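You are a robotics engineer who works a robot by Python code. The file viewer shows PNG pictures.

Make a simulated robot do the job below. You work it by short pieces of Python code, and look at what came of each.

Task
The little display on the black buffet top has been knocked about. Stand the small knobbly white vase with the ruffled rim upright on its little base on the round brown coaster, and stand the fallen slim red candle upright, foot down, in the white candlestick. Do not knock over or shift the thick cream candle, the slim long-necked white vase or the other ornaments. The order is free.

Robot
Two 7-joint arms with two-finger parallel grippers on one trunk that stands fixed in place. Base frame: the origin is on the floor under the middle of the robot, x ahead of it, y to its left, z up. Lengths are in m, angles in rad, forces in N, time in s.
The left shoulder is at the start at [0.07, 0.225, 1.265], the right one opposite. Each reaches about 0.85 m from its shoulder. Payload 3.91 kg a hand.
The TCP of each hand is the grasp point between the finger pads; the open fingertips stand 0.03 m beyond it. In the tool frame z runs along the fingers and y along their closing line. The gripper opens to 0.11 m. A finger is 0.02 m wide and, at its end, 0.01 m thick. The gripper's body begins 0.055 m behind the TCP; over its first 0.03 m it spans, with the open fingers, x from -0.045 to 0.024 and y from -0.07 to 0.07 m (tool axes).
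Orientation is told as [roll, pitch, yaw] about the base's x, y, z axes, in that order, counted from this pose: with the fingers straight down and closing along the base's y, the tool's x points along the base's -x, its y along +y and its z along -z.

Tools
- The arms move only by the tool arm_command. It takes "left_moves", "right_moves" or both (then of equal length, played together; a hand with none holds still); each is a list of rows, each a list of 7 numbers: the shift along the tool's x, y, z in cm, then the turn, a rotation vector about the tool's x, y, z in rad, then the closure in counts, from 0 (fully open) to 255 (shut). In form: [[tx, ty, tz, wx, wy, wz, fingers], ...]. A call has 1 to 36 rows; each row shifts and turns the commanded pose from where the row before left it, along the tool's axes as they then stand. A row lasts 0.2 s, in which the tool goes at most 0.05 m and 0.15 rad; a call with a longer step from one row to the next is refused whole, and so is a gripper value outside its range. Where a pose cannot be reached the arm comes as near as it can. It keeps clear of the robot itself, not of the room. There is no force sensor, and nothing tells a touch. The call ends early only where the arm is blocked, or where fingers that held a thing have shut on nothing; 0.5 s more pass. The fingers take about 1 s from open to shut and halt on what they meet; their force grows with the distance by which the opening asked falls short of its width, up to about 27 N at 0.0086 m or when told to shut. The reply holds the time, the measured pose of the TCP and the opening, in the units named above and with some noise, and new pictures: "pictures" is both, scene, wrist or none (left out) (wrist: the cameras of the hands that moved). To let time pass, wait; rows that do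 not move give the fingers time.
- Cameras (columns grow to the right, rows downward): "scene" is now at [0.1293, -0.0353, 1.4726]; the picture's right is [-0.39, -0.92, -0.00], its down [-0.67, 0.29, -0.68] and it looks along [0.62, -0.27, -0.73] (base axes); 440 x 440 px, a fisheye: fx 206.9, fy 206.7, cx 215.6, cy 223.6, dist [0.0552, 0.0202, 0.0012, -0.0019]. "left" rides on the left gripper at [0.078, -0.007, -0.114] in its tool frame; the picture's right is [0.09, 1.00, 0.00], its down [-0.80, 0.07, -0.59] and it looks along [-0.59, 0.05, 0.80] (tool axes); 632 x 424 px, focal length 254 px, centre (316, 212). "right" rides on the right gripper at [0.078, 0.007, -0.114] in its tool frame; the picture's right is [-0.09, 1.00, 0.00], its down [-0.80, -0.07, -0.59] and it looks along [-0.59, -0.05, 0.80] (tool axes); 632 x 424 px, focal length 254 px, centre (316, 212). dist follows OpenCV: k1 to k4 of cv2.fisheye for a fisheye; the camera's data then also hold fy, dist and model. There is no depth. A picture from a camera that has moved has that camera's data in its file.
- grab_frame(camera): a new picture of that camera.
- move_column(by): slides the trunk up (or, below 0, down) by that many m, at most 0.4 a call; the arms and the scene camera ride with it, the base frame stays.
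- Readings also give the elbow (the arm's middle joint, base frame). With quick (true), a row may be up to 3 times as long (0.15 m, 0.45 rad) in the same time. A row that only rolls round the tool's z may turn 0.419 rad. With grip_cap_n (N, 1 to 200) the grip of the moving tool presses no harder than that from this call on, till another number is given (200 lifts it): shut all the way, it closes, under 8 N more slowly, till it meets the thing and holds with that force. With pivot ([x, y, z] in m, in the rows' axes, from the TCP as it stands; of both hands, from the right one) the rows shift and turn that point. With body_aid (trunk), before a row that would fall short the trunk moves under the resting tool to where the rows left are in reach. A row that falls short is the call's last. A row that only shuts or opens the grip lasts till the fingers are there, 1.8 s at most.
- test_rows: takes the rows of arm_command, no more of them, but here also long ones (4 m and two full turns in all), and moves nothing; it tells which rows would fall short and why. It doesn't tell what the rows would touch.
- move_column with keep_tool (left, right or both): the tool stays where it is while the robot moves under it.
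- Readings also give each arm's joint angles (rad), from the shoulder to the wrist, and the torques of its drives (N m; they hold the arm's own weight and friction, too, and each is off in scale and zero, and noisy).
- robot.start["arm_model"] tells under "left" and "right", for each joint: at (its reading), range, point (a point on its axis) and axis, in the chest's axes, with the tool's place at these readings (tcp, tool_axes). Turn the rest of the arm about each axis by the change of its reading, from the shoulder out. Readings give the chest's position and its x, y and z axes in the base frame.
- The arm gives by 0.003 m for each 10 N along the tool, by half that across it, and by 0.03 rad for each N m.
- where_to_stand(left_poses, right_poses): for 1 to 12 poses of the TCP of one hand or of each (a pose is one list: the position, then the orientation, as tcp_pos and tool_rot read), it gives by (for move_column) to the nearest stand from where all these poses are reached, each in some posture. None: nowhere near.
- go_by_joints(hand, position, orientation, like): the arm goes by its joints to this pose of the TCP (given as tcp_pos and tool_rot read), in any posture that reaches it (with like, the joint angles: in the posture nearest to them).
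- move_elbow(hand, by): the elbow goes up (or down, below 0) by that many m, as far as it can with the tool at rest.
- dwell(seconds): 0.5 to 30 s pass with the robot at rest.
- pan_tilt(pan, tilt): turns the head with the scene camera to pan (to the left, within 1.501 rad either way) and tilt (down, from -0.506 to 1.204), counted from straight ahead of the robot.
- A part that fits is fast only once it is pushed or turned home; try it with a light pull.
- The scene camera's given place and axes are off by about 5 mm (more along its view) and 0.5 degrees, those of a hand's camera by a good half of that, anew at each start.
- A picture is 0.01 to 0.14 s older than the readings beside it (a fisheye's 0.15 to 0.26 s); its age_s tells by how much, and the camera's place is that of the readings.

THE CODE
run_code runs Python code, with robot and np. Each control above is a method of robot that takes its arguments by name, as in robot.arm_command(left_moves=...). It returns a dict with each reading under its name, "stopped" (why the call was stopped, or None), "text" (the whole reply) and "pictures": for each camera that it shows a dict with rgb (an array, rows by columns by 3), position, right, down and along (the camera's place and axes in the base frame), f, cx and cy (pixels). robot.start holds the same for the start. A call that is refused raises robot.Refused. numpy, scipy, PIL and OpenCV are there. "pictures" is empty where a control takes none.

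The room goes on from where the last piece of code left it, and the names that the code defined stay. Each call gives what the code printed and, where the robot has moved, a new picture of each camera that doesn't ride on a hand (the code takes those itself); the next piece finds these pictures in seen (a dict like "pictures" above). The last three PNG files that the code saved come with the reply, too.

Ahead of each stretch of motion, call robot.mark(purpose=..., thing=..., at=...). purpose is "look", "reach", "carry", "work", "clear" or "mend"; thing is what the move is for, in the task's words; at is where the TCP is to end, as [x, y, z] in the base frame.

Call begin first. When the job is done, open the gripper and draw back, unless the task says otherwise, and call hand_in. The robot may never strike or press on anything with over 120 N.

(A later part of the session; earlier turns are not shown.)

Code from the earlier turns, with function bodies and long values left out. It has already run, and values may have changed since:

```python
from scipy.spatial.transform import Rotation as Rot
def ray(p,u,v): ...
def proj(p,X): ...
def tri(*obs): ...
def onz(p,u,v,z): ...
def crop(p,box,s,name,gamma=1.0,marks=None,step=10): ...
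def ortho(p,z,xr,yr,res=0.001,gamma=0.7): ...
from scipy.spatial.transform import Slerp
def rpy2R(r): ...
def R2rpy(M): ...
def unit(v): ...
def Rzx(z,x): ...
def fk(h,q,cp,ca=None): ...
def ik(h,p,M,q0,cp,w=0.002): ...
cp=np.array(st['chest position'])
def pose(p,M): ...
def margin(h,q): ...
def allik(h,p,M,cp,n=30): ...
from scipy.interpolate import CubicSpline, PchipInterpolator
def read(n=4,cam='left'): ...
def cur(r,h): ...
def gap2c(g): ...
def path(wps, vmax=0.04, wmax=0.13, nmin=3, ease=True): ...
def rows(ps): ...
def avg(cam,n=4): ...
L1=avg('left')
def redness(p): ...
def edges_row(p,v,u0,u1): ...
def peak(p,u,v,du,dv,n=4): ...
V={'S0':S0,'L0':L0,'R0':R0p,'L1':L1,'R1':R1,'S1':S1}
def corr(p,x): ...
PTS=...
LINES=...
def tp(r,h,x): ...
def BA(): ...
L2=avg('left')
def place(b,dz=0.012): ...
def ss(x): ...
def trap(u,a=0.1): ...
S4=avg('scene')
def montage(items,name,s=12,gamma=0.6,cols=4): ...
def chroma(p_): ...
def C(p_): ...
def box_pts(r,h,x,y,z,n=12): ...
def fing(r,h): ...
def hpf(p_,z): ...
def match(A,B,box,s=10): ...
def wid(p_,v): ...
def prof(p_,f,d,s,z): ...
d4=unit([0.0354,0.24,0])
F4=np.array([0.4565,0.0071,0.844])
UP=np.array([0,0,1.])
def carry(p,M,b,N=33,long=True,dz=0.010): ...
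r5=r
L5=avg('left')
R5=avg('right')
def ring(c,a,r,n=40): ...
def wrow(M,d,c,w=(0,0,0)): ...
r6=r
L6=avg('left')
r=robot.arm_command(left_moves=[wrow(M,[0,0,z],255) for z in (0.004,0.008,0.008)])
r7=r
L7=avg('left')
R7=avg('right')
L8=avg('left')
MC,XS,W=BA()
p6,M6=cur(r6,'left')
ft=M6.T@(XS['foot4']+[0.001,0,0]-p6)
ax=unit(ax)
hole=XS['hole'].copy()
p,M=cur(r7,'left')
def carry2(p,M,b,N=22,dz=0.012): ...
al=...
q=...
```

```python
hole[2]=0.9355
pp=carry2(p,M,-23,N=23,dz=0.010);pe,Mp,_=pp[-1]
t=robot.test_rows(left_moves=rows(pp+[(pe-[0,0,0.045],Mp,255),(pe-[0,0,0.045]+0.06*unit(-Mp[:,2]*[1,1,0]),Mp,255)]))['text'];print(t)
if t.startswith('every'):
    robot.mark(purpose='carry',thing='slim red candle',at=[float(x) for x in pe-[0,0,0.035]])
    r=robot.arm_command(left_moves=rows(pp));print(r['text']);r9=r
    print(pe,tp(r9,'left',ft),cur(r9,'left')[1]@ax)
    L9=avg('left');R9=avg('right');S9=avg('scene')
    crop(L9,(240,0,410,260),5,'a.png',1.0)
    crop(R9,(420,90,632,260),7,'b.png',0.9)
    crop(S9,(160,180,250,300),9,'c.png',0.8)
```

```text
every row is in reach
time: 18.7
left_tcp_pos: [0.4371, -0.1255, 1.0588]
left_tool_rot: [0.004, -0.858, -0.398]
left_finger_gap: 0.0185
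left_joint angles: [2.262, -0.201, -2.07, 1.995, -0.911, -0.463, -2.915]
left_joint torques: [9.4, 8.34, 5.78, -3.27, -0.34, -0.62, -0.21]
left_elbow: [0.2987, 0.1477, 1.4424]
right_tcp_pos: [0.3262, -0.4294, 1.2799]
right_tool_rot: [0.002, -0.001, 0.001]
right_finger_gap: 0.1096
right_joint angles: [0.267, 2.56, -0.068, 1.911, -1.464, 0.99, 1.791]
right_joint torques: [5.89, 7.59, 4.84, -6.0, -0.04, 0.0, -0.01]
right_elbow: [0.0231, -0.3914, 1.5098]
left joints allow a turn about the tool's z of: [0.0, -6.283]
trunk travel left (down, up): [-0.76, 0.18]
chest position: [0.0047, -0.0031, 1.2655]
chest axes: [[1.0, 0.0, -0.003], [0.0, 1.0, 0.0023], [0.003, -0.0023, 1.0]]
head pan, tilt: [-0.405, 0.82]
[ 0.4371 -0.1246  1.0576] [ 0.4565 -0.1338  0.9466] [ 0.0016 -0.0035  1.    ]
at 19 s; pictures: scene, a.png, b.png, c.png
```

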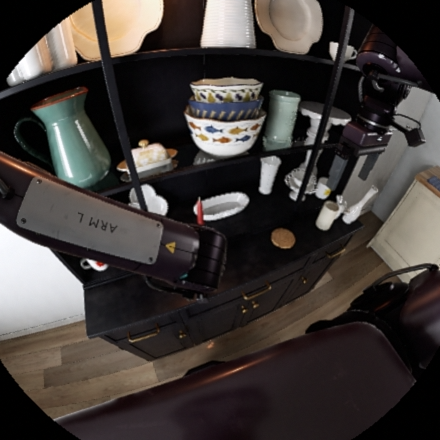

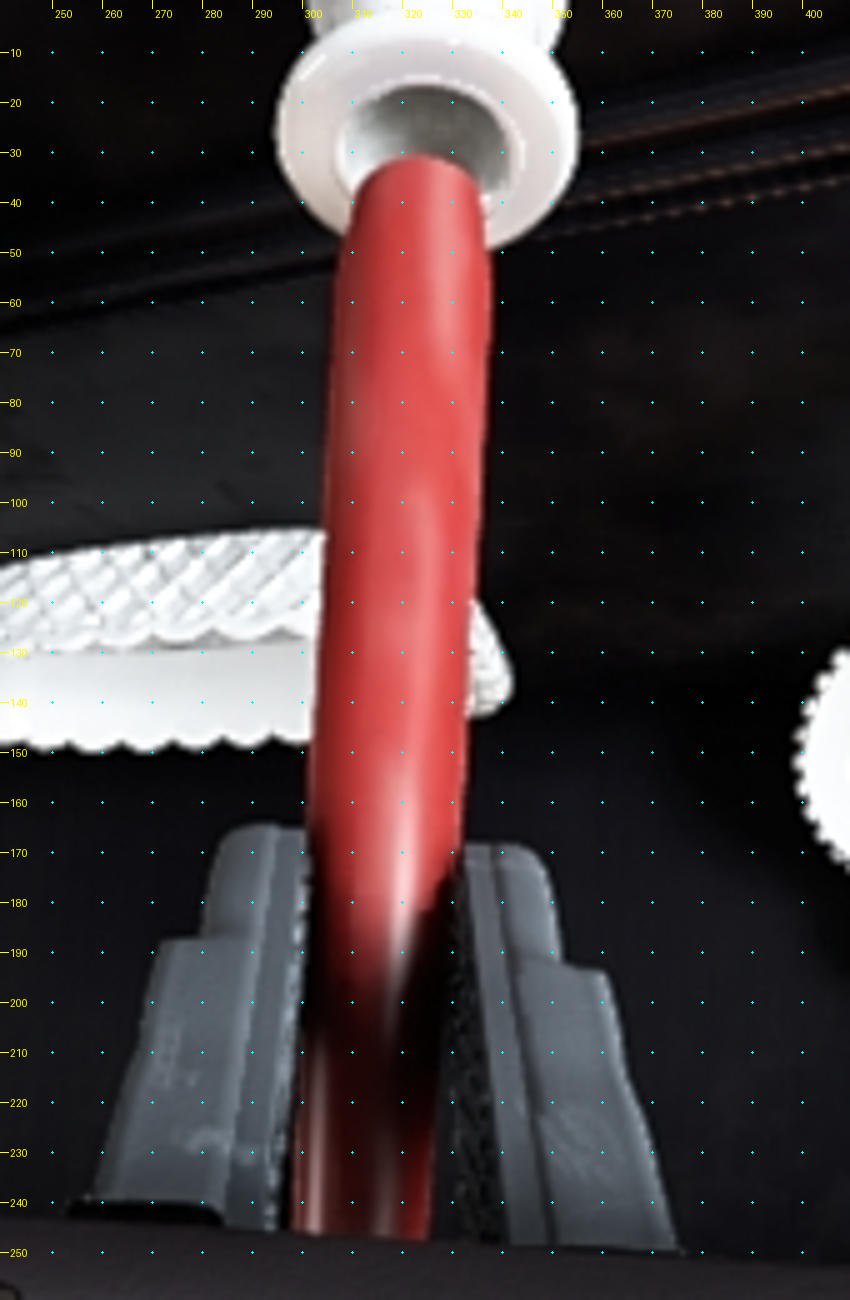

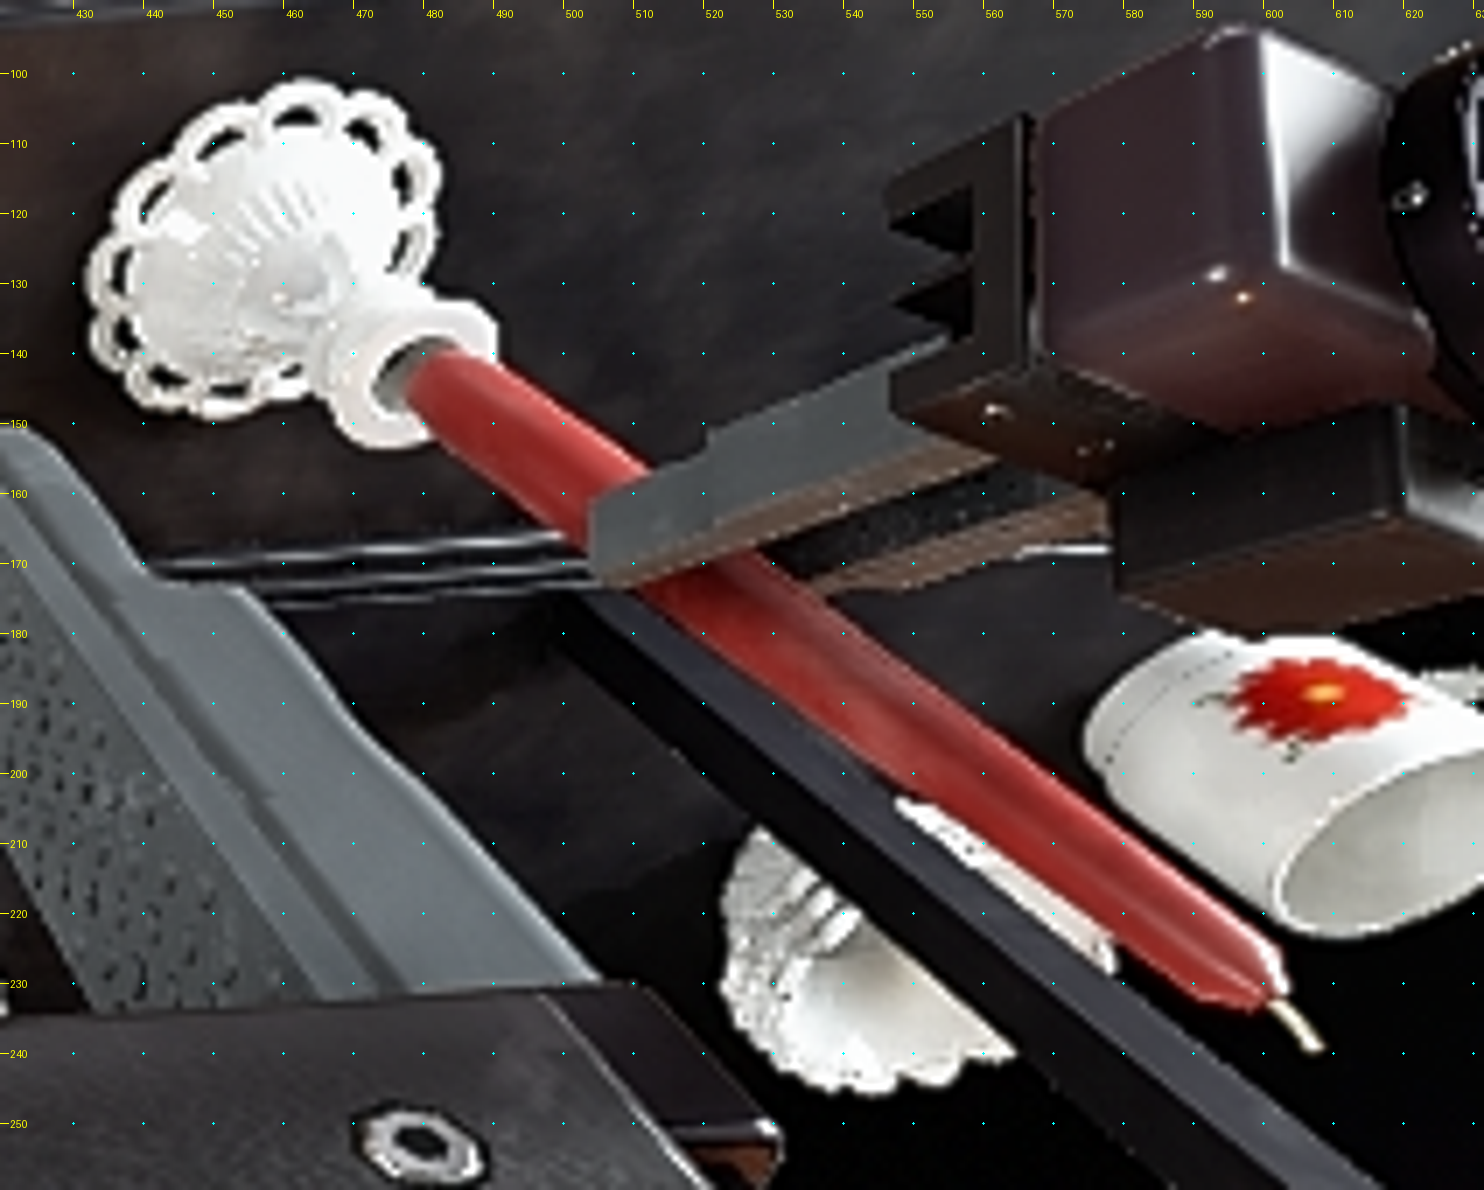

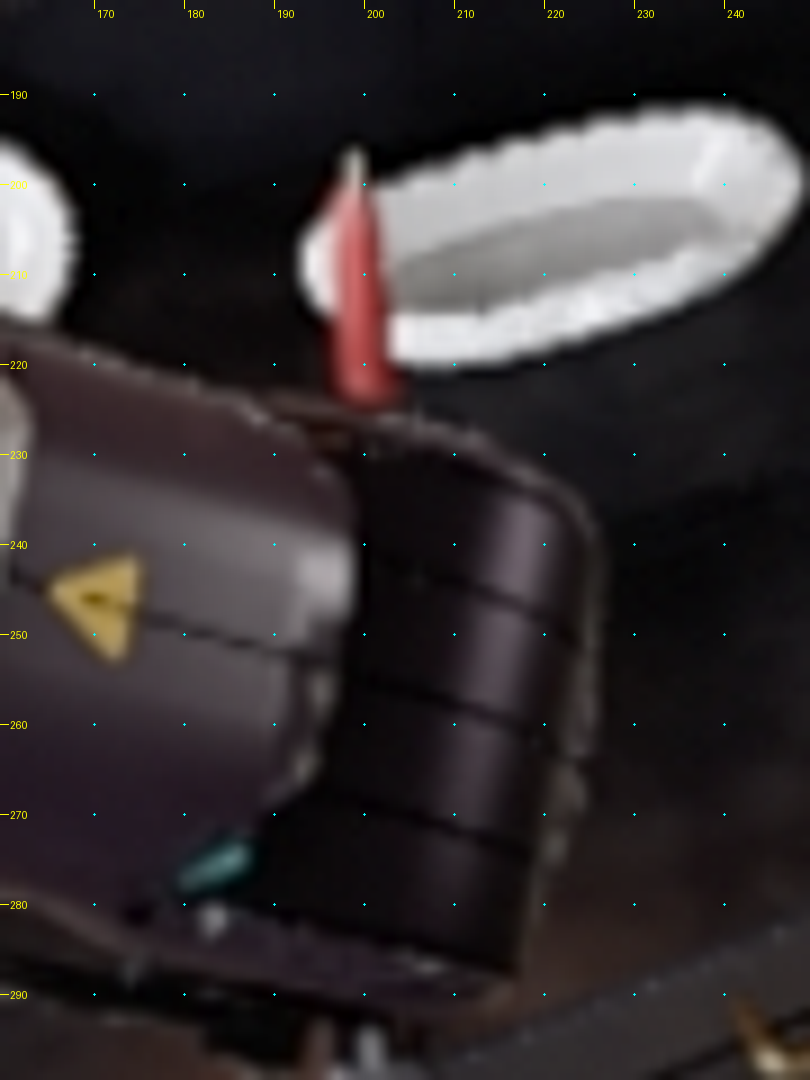

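```python
cl,cr,cs=C(L9),C(R9),C(S9)
H=tri((cl,324.7,30.3),(cr,479.2,143));Fo=tri((cl,323.3,41.7),(cr,483.3,145.2));print(H,Fo)
print('tip',tri((cr,601,232),(cs,198.9,199.5)),tri((cr,607.7,239),(cs,198.8,196.3)),'hole RS',tri((cr,479.2,143),(C(S4),204.6,261.8)))
ml=np.r_[proj(cl,ring(H[0],UP,0.0115)),proj(cl,ring(Fo[0],UP,0.0092))]
mr=np.r_[proj(cr,ring(H[0],UP,0.0115)),proj(cr,ring(Fo[0],UP,0.0092)),proj(cr,ring(H[0]-[0,0,.003],UP,0.0205)),proj(cr,[Fo[0]+UP*s for s in np.arange(0,0.25,0.01)])]
crop(L9,(285,0,365,80),12,'a.png',1.0,marks=ml,step=100)
crop(R9,(455,120,525,180),16,'b.png',1.0,marks=mr,step=100)
crop(R9,(455,120,625,250),7,'c.png',1.0,marks=mr,step=100)
```

```text
(array([ 0.4556, -0.1357,  0.9384]), [0.0022, 0.0022]) (array([ 0.4544, -0.1349,  0.949 ]), [0.0009, 0.0009])
tip (array([ 0.4556, -0.1346,  1.186 ]), [0.0012, 0.0012]) (array([ 0.4567, -0.1351,  1.1948]), [0.0006, 0.0006]) hole RS (array([ 0.4561, -0.1348,  0.9348]), [0.0009, 0.0009])
at 19 s; pictures: a.png, b.png, c.png
```

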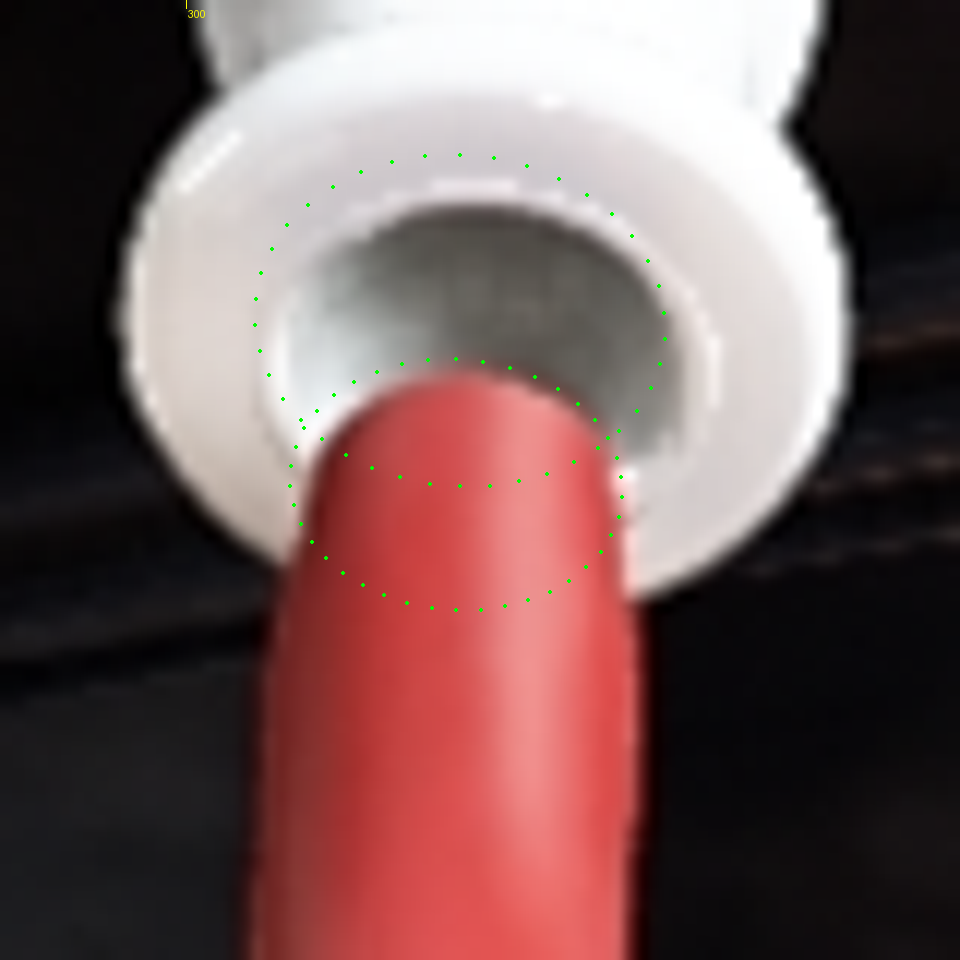

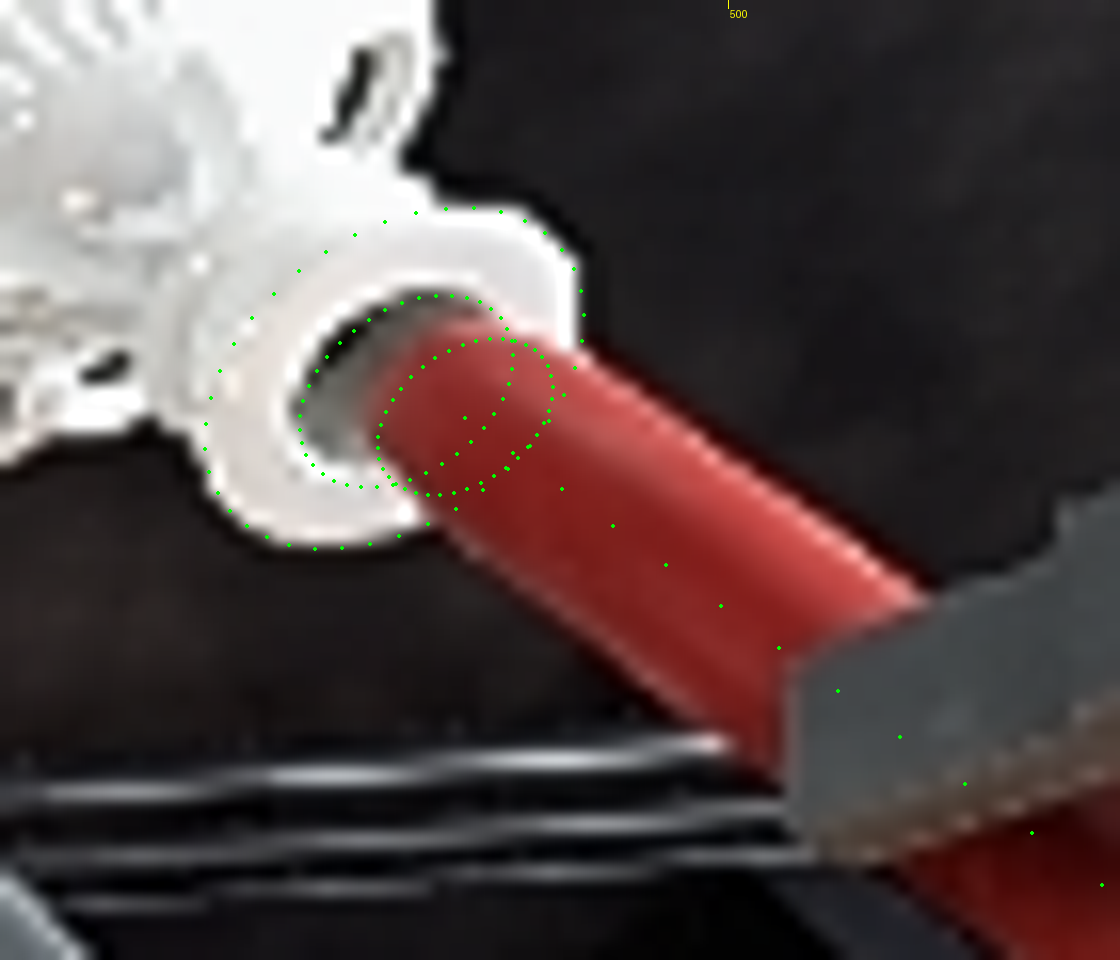

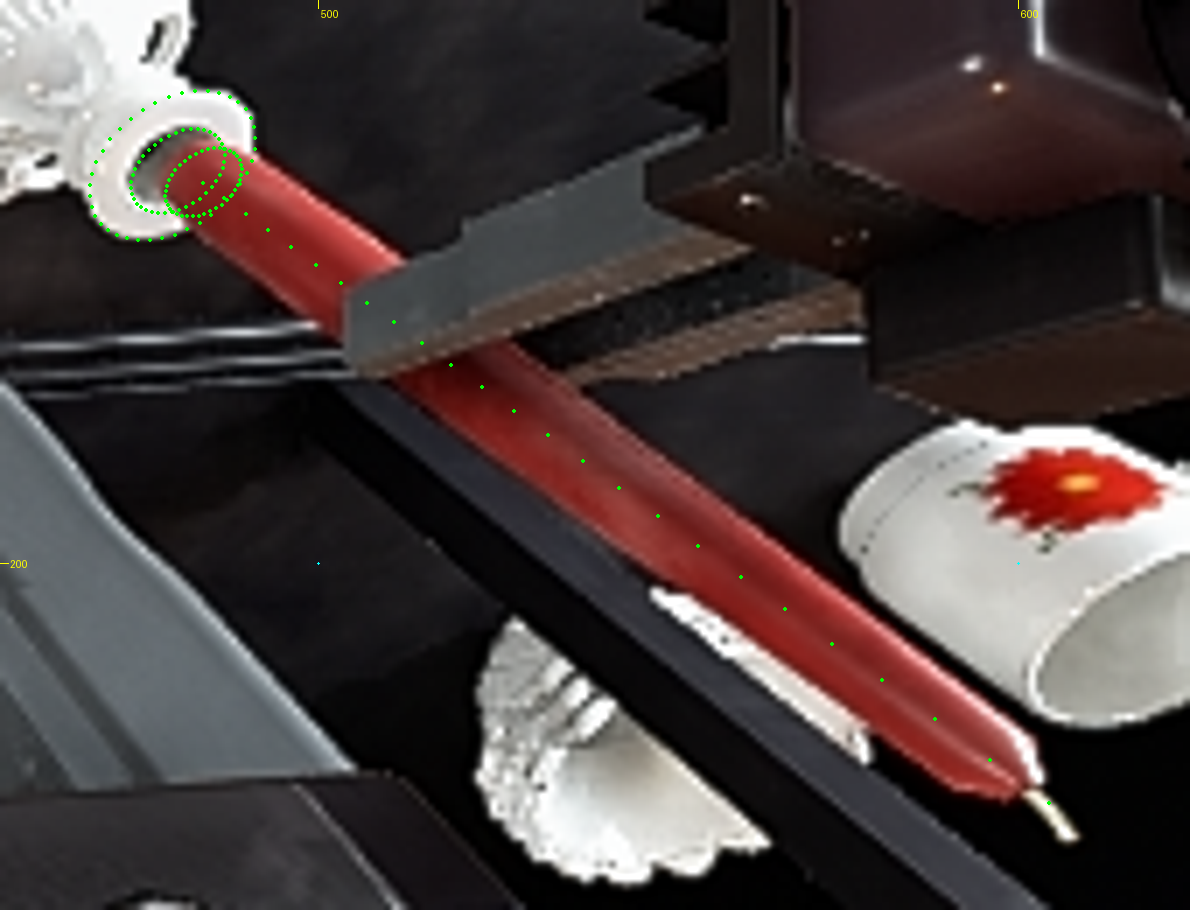

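```python
def jac(p_,X): return np.stack([(proj(p_,X+1e-4*e)-proj(p_,X))[0]/1e-4 for e in np.eye(3)],1)
J=np.r_[jac(cl,Fo[0]),jac(cr,Fo[0])];y=np.array([1.2,-11,-3.8,-1.6])
d=np.linalg.lstsq(J,y,rcond=None)[0];print(d,J@d-y)
p,M=cur(r9,'left')
dx=np.r_[d[:2]*0.8,0]
rw=[wrow(M,dx+[0,0,-0.002],255)]+[wrow(M,[0,0,-z],255) for z in (0.004,0.005,0.005,0.005,0.005,0.004)]
t=robot.test_rows(left_moves=rw)['text'];print(t)
if t.startswith('every') and np.linalg.norm(dx)<0.003:
    r=robot.arm_command(left_moves=rw);print(r['text']);r10=r
    L10=avg('left');R10=avg('right');S10=avg('scene')
    wk=np.array([0.4567,-0.1351,1.1948]);dd=cur(r10,'left')[0]-p;print(dd)
    crop(L10,(240,0,410,260),4,'a.png',1.0)
    crop(R10,(420,90,632,260),7,'b.png',0.9,marks=proj(C(R10),[wk+dd,H[0]]))
```

```text
[ 0.002  -0.0005 -0.0096] [-0.1657 -0.1842  0.371   0.6458]
every row is in reach
time: 20.8
left_tcp_pos: [0.4389, -0.1256, 1.0278]
left_tool_rot: [0.01, -0.857, -0.402]
left_finger_gap: 0.0184
left_joint angles: [2.203, -0.253, -2.129, 1.96, -0.885, -0.515, -2.909]
left_joint torques: [9.65, 7.67, 5.24, -3.42, -0.35, -0.58, -0.21]
left_elbow: [0.3053, 0.1332, 1.428]
right_tcp_pos: [0.326, -0.4293, 1.28]
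right_tool_rot: [0.004, -0.003, 0.001]
right_finger_gap: 0.1096
right_joint angles: [0.267, 2.56, -0.068, 1.911, -1.464, 0.99, 1.791]
right_joint torques: [5.25, 7.88, 5.12, -6.11, -0.01, 0.0, 0.01]
right_elbow: [0.0231, -0.3914, 1.5098]
left joints allow a turn about the tool's z of: [0.0, -6.283]
trunk travel left (down, up): [-0.76, 0.18]
chest position: [0.0045, -0.003, 1.2655]
chest axes: [[1.0, 0.0, -0.0028], [0.0, 1.0, 0.0022], [0.0028, -0.0022, 1.0]]
head pan, tilt: [-0.405, 0.82]
[ 0.0018 -0.0001 -0.031 ]
at 21 s; pictures: scene, a.png, b.png
```

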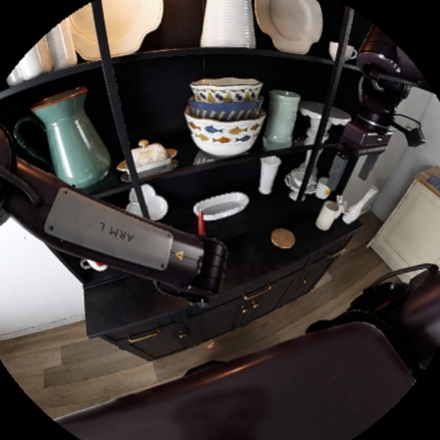

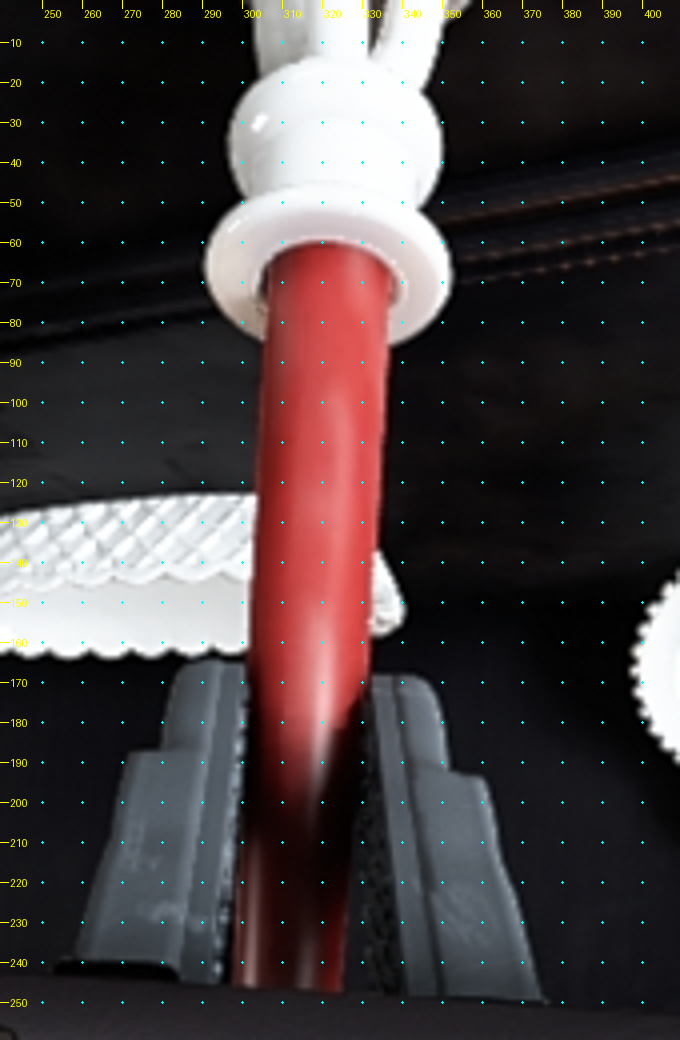

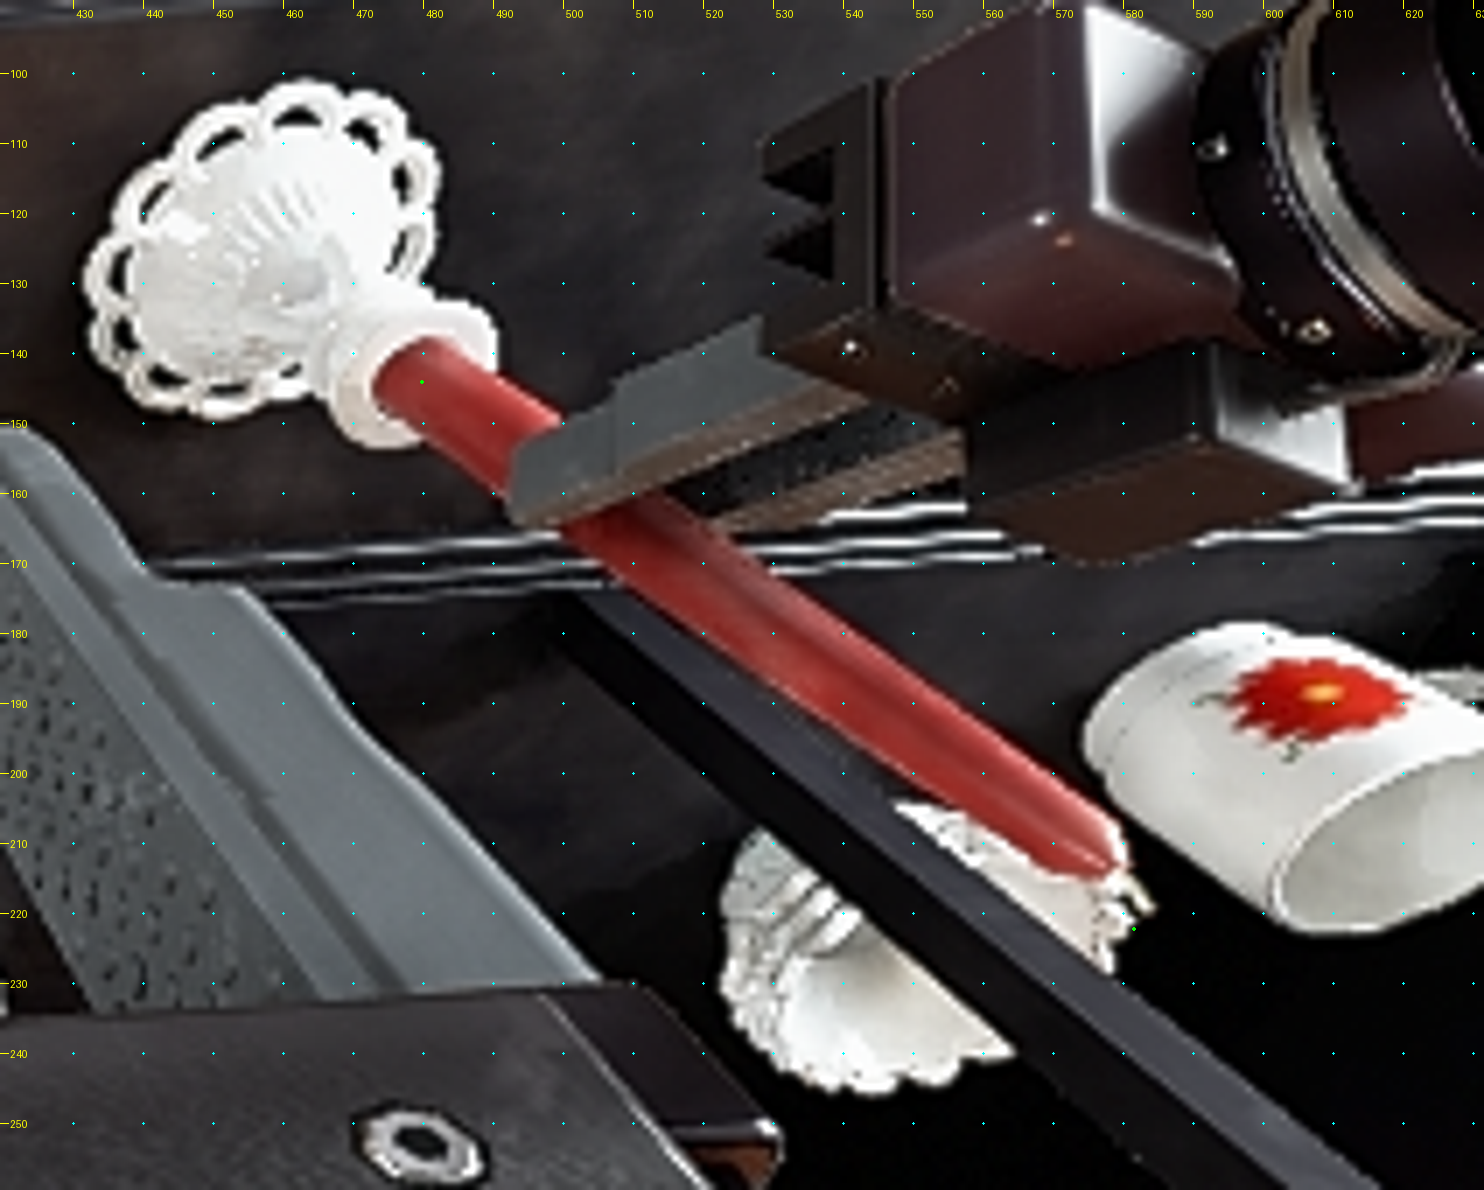

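```python
p,M=cur(r10,'left')
rw=[wrow(M,[0,0,-z],255) for z in (0.003,0.003,0.003)]
r=robot.arm_command(left_moves=rw);print(r['text']);r11=r
L11=avg('left');R11=avg('right')
dd=cur(r11,'left')[0]-p;print(dd)
print(jac(cr,np.array([0.457,-0.135,1.155]))@dd)
montage([(R10,(545,190,595,230)),(R11,(545,190,595,230))],'b.png',s=14,gamma=1.3,cols=2)
crop(L11,(240,0,410,260),4,'a.png',1.0)
```

```text
time: 22.4
left_tcp_pos: [0.439, -0.1261, 1.0227]
left_tool_rot: [0.007, -0.875, -0.402]
left_finger_gap: 0.0184
left_joint angles: [2.189, -0.267, -2.145, 1.957, -0.881, -0.55, -2.899]
left_joint torques: [6.74, 5.58, 3.56, -0.79, 0.11, 0.44, -0.15]
left_elbow: [0.3087, 0.1279, 1.4208]
right_tcp_pos: [0.3254, -0.4286, 1.2794]
right_tool_rot: [0.004, -0.003, 0.001]
right_finger_gap: 0.1096
right_joint angles: [0.264, 2.56, -0.066, 1.909, -1.463, 0.99, 1.791]
right_joint torques: [5.68, 8.22, 5.0, -6.17, -0.02, 0.02, 0.01]
right_elbow: [0.0238, -0.391, 1.5111]
left joints allow a turn about the tool's z of: [0.0, -6.283]
trunk travel left (down, up): [-0.76, 0.18]
chest position: [0.0019, -0.0026, 1.2647]
chest axes: [[1.0, 0.0, -0.0019], [0.0, 1.0, 0.0019], [0.0019, -0.0019, 1.0]]
head pan, tilt: [-0.405, 0.82]
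[ 0.0001 -0.0005 -0.0051]
[-4.0964 -2.5794]
at 22 s; pictures: scene, t.png, b.png, a.png
```

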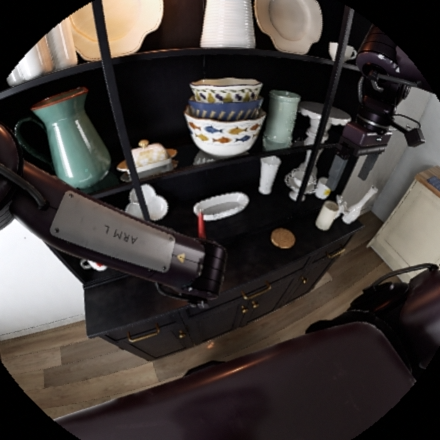

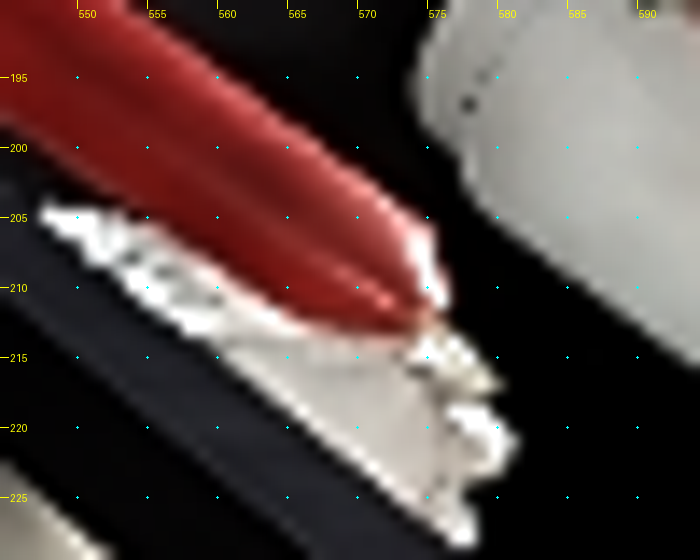

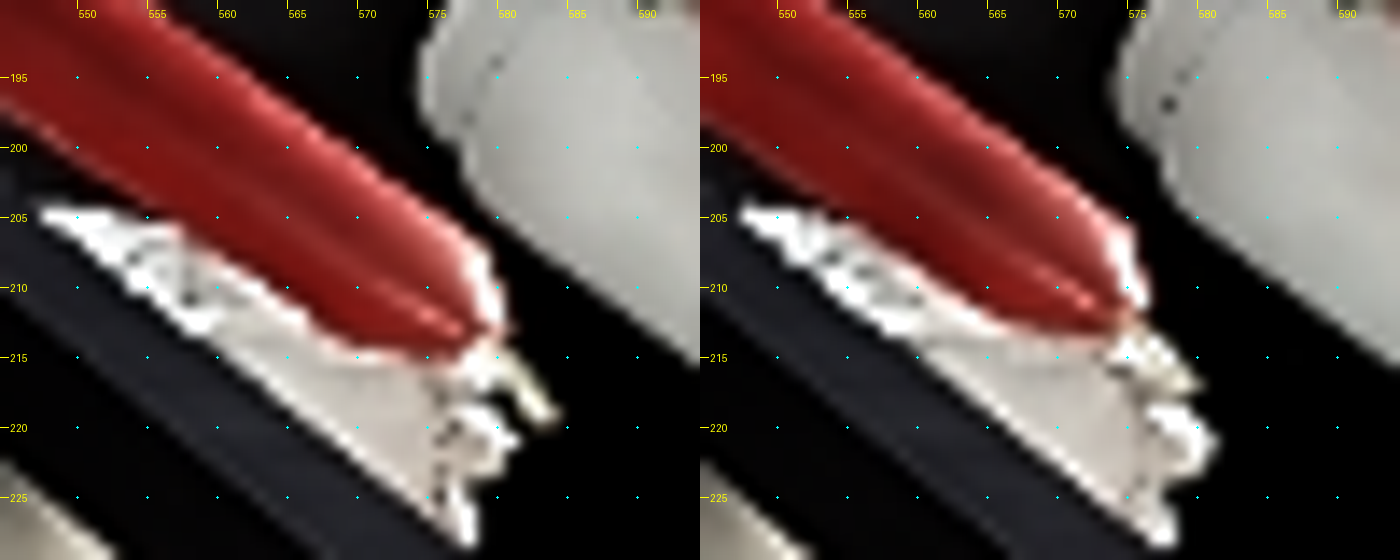

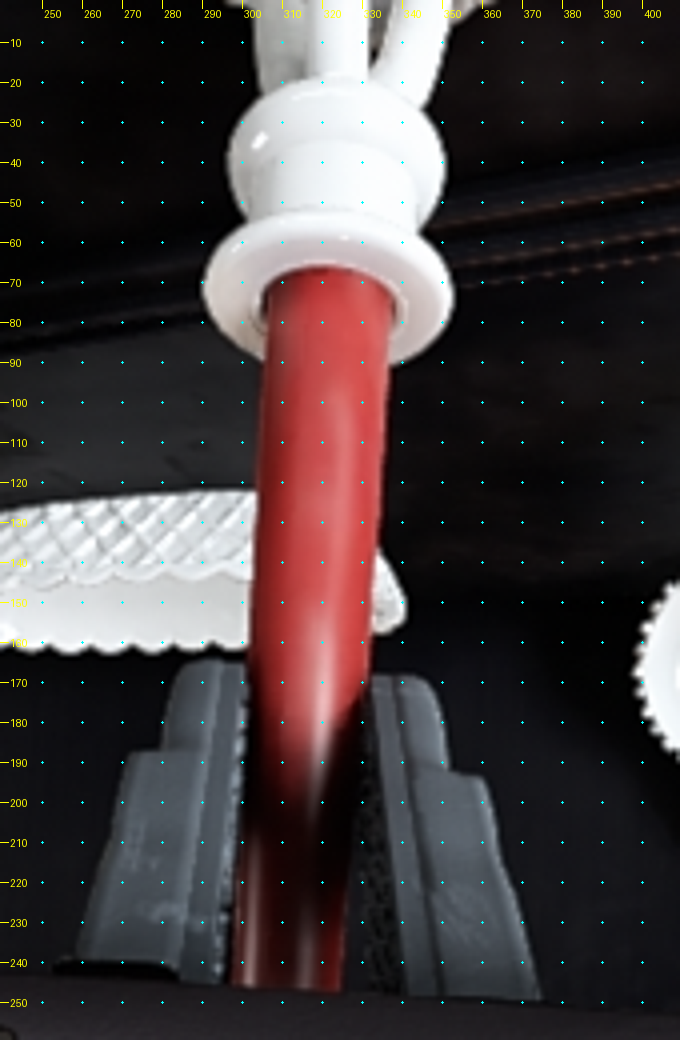

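```python
p,M=cur(r10,'left');pc=p+[0,0,-0.009]
bk=unit(-M[:,2]*[1,1,0]);co=gap2c(0.06)
p1=pc+[0,0,0.0035]
Mend=Rot.from_rotvec([0,0,0.25]).as_matrix()@M
pend=np.array([0.40,0.13,1.2])
pp=[(pc,M,255),(p1,M,co),(p1,M,co)]+path([(p1,M,co),(p1+bk*0.055+[0,0,0.02],M,co),(np.array([0.375,-0.02,1.1]),M,co),(pend,Mend,co)],vmax=0.03)[1:]
t=robot.test_rows(left_moves=rows(pp))['text'];print(t)
if t.startswith('every'):
    robot.mark(purpose='clear',thing='slim red candle',at=[float(x) for x in pend])
    rw=rows(pp)
    r=robot.arm_command(left_moves=rw[:2]);print(r['left_finger_gap'],r['left_tcp_pos'],r['stopped'])
    if r['left_finger_gap']>0.035:
        r=robot.arm_command(left_moves=rw[2:]);print(r['text']);r12=r
    R12=avg('right');S12=avg('scene')
    crop(R12,(420,90,632,260),6,'a.png',0.9)
```

```text
left hand would fall short: row 10, 11, 12, 13 (row 10: joint 4, 5 at its end (1 is at the shoulder); short by 0.014 m and 0.017 rad; the last pose is in reach with the trunk moved by -0.15 m; with body_aid the robot looks for a place from which the rows are in reach)
at 22 s; pictures: scene
```

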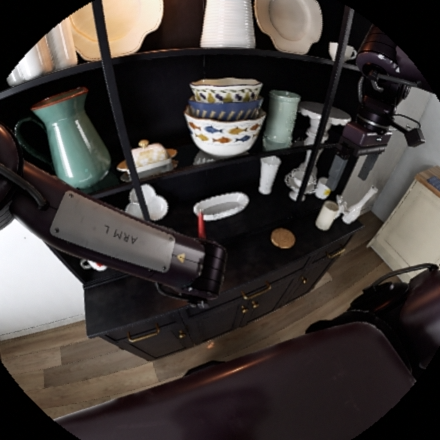

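```python
Mend=rpy2R([0,-0.15,0]);pend=np.array([0.39,0.07,1.21])
sl=Slerp([0,1],Rot.from_matrix([M,Mend]))
pp=[(pc,M,255),(p1,M,co),(p1,M,co)]+path([(p1,M,co),(p1+bk*0.055+[0,0,0.02],M,co),(np.array([0.37,-0.03,1.11]),sl(0.45).as_matrix(),co),(pend,Mend,co)],vmax=0.03)[1:]
t=robot.test_rows(left_moves=rows(pp))['text'];print(t)
if t.startswith('every'):
    robot.mark(purpose='clear',thing='slim red candle',at=[float(x) for x in pend])
    rw=rows(pp)
    r=robot.arm_command(left_moves=rw[:2]);print(r['left_finger_gap'],r['left_tcp_pos'],r['stopped'])
    if r['left_finger_gap']>0.035:
        r=robot.arm_command(left_moves=rw[2:]);print(r['text']);r12=r
    R12=avg('right');S12=avg('scene')
    crop(R12,(420,90,632,260),6,'a.png',0.9)
```

```text
every row is in reach
0.0599 [0.4387, -0.1264, 1.0223] None
time: 26.4
left_tcp_pos: [0.3918, 0.0718, 1.2084]
left_tool_rot: [-0.007, -0.153, 0.0]
left_finger_gap: 0.0599
left_joint angles: [2.873, 0.347, -2.255, 2.122, -0.824, 0.801, -3.002]
left_joint torques: [7.28, 2.38, 4.22, -5.7, -0.1, -0.01, -0.11]
left_elbow: [0.1589, 0.3127, 1.5361]
right_tcp_pos: [0.3272, -0.4278, 1.2788]
right_tool_rot: [0.002, -0.001, 0.001]
right_finger_gap: 0.1096
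right_joint angles: [0.264, 2.56, -0.07, 1.908, -1.463, 0.99, 1.787]
right_joint torques: [5.87, 7.99, 4.71, -5.81, -0.1, -0.04, -0.04]
right_elbow: [0.0248, -0.3908, 1.5116]
left joints allow a turn about the tool's z of: [0.0, -6.109]
trunk travel left (down, up): [-0.76, 0.18]
chest position: [0.0029, -0.0012, 1.264]
chest axes: [[1.0, 0.0001, -0.0028], [-0.0001, 1.0, 0.001], [0.0028, -0.001, 1.0]]
head pan, tilt: [-0.405, 0.82]
at 26 s; pictures: scene, a.png
```

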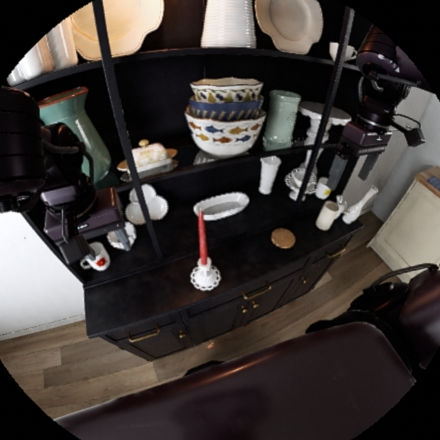

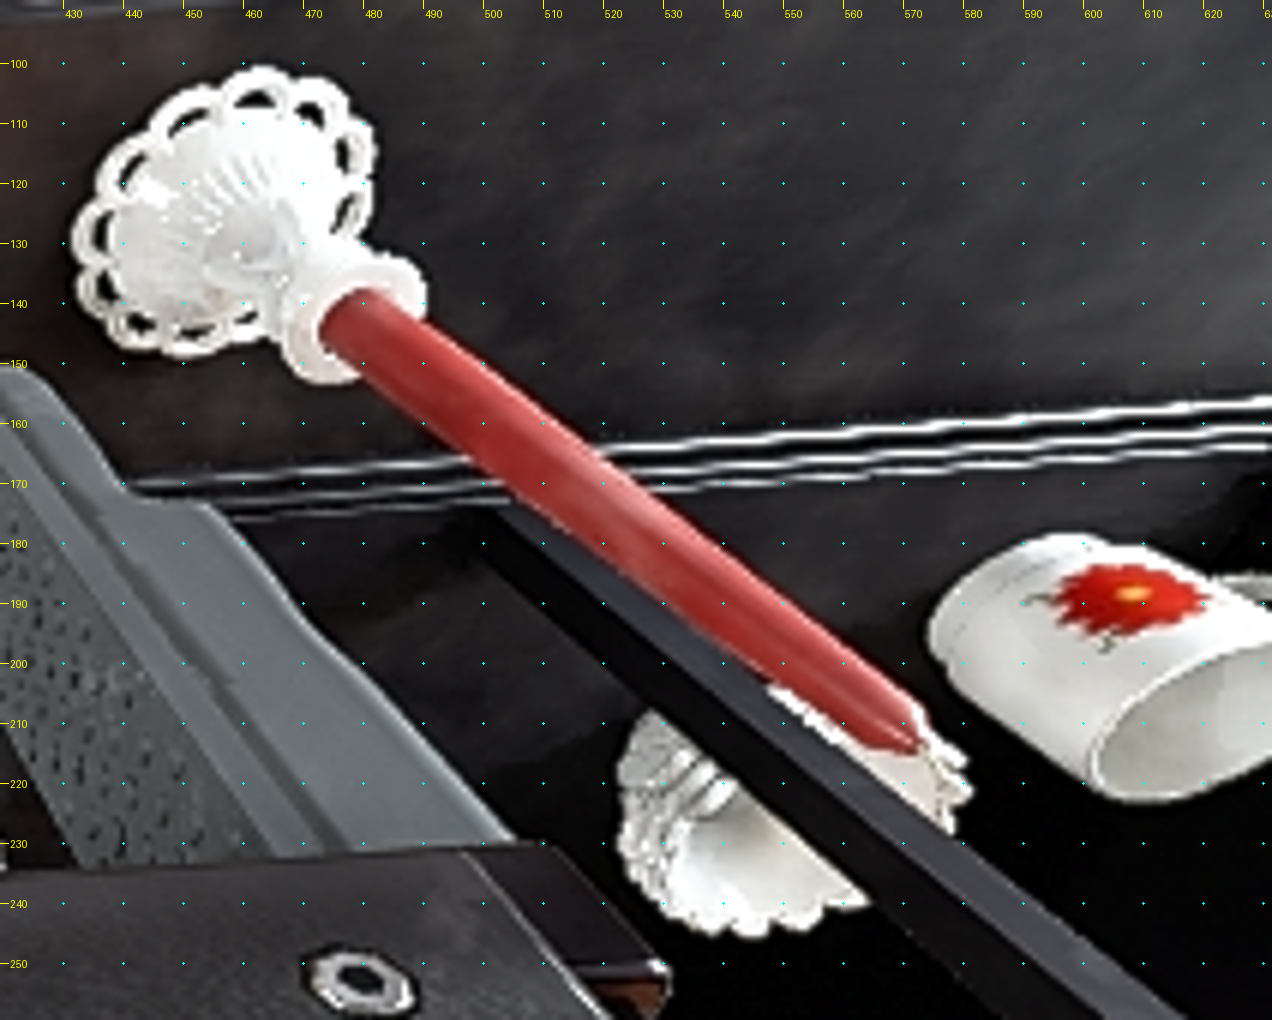

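```python
print('candle tip',tri((C(R12),573,214),(C(S12),200.3,211.5)))
cR,cS=C(R12),C(S12)
print('cream top',tri((cS,331.7,206),(cR,178,180.3)),'slim top',tri((cS,374,188.3),(cR,31,186)),'knob',tri((cS,343,204),(cR,138,179.5)))
qr=np.array(r12['right_joint angles']);cp=np.array(r12['chest position'])
va=unit([-0.05,-0.45,0.89]);neck=np.array([0.484,-0.808,0.895])
def dirv(yaw,pit): yaw,pit=np.radians([yaw,pit]);return np.array([np.cos(pit)*np.cos(yaw),np.cos(pit)*np.sin(yaw),-np.sin(pit)])
for yaw,pit in ((-20,15),(-30,35),(-50,50),(-75,50)):
  for sg in (1,-1):
    z=dirv(yaw,pit);Mx=Rzx(z,sg*va);o=[]
    for dz in (0,-0.1,-0.2,-0.3):
        s=allik('right',neck-0.02*z,Mx,cp+[0,0,dz],10)
        o.append(f"{dz}: "+(f"{margin('right',s[0]):.2f} {s[0].round(1)}" if s else '-'))
    print(yaw,pit,sg,' | '.join(o))
```

```text
candle tip (array([ 0.4579, -0.1342,  1.1506]), [0.0012, 0.0012])
cream top (array([ 0.4835, -0.7203,  0.9407]), [0.0008, 0.0008]) slim top (array([ 0.4205, -0.8896,  1.0418]), [0.0002, 0.0002]) knob (array([ 0.4862, -0.8192,  0.9176]), [0.0009, 0.0009])
-20 15 1 0: 0.34 [ 0.3  0.9  0.5  0.4 -0.6  0.4 -2.4] | -0.1: 0.87 [ 0.6  1.5 -1.5  0.9  0.6  0.2 -0.7] | -0.2: 0.81 [ 1.   1.8 -1.5  1.2  0.3  0.2 -0.8] | -0.3: 0.62 [ 1.3  0.5  1.4  1.2  0.  -1.4  2.2]
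-20 15 -1 0: 0.48 [ 0.1  1.   0.3  0.5 -0.4  0.5  1.1] | -0.1: 0.76 [ 0.   0.9  0.8  0.9 -0.7  0.1  0.9] | -0.2: 0.63 [-0.5  1.2  0.8  1.1 -0.5  0.2  1.5] | -0.3: 0.71 [ 1.1  0.6  1.5  1.1 -0.8 -1.3 -0.1]
-30 35 1 0: 0.83 [ 0.3  1.4 -0.9  0.9 -0.   0.1 -1. ] | -0.1: 0.93 [ 0.4  1.6 -0.9  1.1 -0.1  0.1 -0.8] | -0.2: 0.82 [ 0.7  1.7 -1.   1.2 -0.4  0.1 -0.9] | -0.3: 0.73 [ 0.6  1.8 -0.5  1.1 -0.7  0.1 -1. ]
-30 35 -1 0: 0.82 [ 0.2  1.4 -0.7  0.9 -0.1  0.1  2.1] | -0.1: 0.78 [-0.1  1.1  0.6  1.  -0.7 -0.2  1.4] | -0.2: 0.78 [ 0.8  0.6  1.2  1.2 -0.5 -1.2  0.1] | -0.3: 0.68 [ 0.7  1.7 -0.5  1.1 -0.8  0.1  2.1]
-50 50 1 0: 0.74 [ 1.1  1.3 -1.6  0.8 -0.5 -0.1 -0.7] | -0.1: 0.69 [ 1.   0.5  1.1  0.9  0.8 -0.9  2.3] | -0.2: 0.60 [-0.4  2.  -0.   1.  -0.7  0.2 -0.5] | -0.3: 0.55 [ 0.9  0.9  0.6  1.  -0.7 -1.5 -2.2]
-50 50 -1 0: 0.78 [ 0.4  0.7  0.7  0.8 -0.3 -0.9  0.8] | -0.1: 0.86 [ 0.4  0.8  0.7  1.  -0.6 -1.   1. ] | -0.2: 0.73 [ 0.6  0.9  0.7  1.  -0.7 -1.3  1. ] | -0.3: 0.55 [ 1.1  0.8  0.5  1.   0.7 -1.5 -0.4]
-75 50 1 0: 0.72 [ 0.5  0.8  0.2  0.8 -0.2 -1.  -2. ] | -0.1: 0.80 [ 0.5  0.9  0.4  1.  -0.2 -1.2 -2.1] | -0.2: 0.67 [1.9 0.4 1.9 1.  0.6 0.3 1.3] | -0.3: 0.49 [ 1.2  1.1 -0.   0.8 -1.  -1.4 -1.5]
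-75 50 -1 0: 0.70 [ 0.5  0.9  0.1  0.7 -0.3 -0.9  1.4] | -0.1: 0.88 [ 0.5  1.   0.2  0.9 -0.6 -1.1  1.5] | -0.2: 0.68 [ 0.7  1.   0.3  0.9 -0.7 -1.3  1.4] | -0.3: 0.57 [ 1.1  1.1  0.1  0.8 -0.9 -1.4  1.5]
at 26 s; pictures: none, as the robot has not moved
```

```python
z=dirv(-32,42);Ma=Rzx(z,-unit(va+UP));pa=neck-0.17*z
p,M=cur(r12,'right')
pp=path([(p,M,0),(pa,Ma,gap2c(0.08))],vmax=0.035)
t=robot.test_rows(right_moves=rows(pp))['text'];print(t,pa)
if t.startswith('every'):
    robot.mark(purpose='reach',thing='small knobbly white vase',at=[float(x) for x in neck-0.02*z])
    r=robot.arm_command(right_moves=rows(pp));print(r['text']);r13=r
    R13=avg('right');S13=avg('scene')
    crop(R13,(0,0,632,424),2,'a.png',0.8,step=20)
    crop(R13,(160,0,480,240),5,'b.png',1.0,step=10)
```

```text
every row is in reach [ 0.3769 -0.7411  1.0088]
time: 30.0
left_tcp_pos: [0.391, 0.0719, 1.208]
left_tool_rot: [-0.007, -0.155, 0.0]
left_finger_gap: 0.0599
left_joint angles: [2.873, 0.351, -2.257, 2.124, -0.824, 0.798, -3.005]
left_joint torques: [6.83, 2.03, 3.97, -6.04, 0.03, -0.09, -0.15]
left_elbow: [0.1606, 0.3102, 1.542]
right_tcp_pos: [0.3756, -0.7402, 1.0112]
right_tool_rot: [0.278, -0.794, -0.938]
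right_finger_gap: 0.0798
right_joint angles: [0.937, 1.986, -1.501, 1.593, -0.239, -0.017, 2.161]
right_joint torques: [3.26, 10.4, 9.32, -2.18, 1.31, -0.3, 0.07]
right_elbow: [-0.0123, -0.5076, 1.3267]
right joints allow a turn about the tool's z of: [1.047, -6.283]
trunk travel left (down, up): [-0.76, 0.18]
chest position: [0.0026, -0.0026, 1.2646]
chest axes: [[1.0, 0.0, -0.0021], [0.0, 1.0, 0.0022], [0.0021, -0.0022, 1.0]]
head pan, tilt: [-0.405, 0.82]
at 30 s; pictures: scene, a.png, b.png
```

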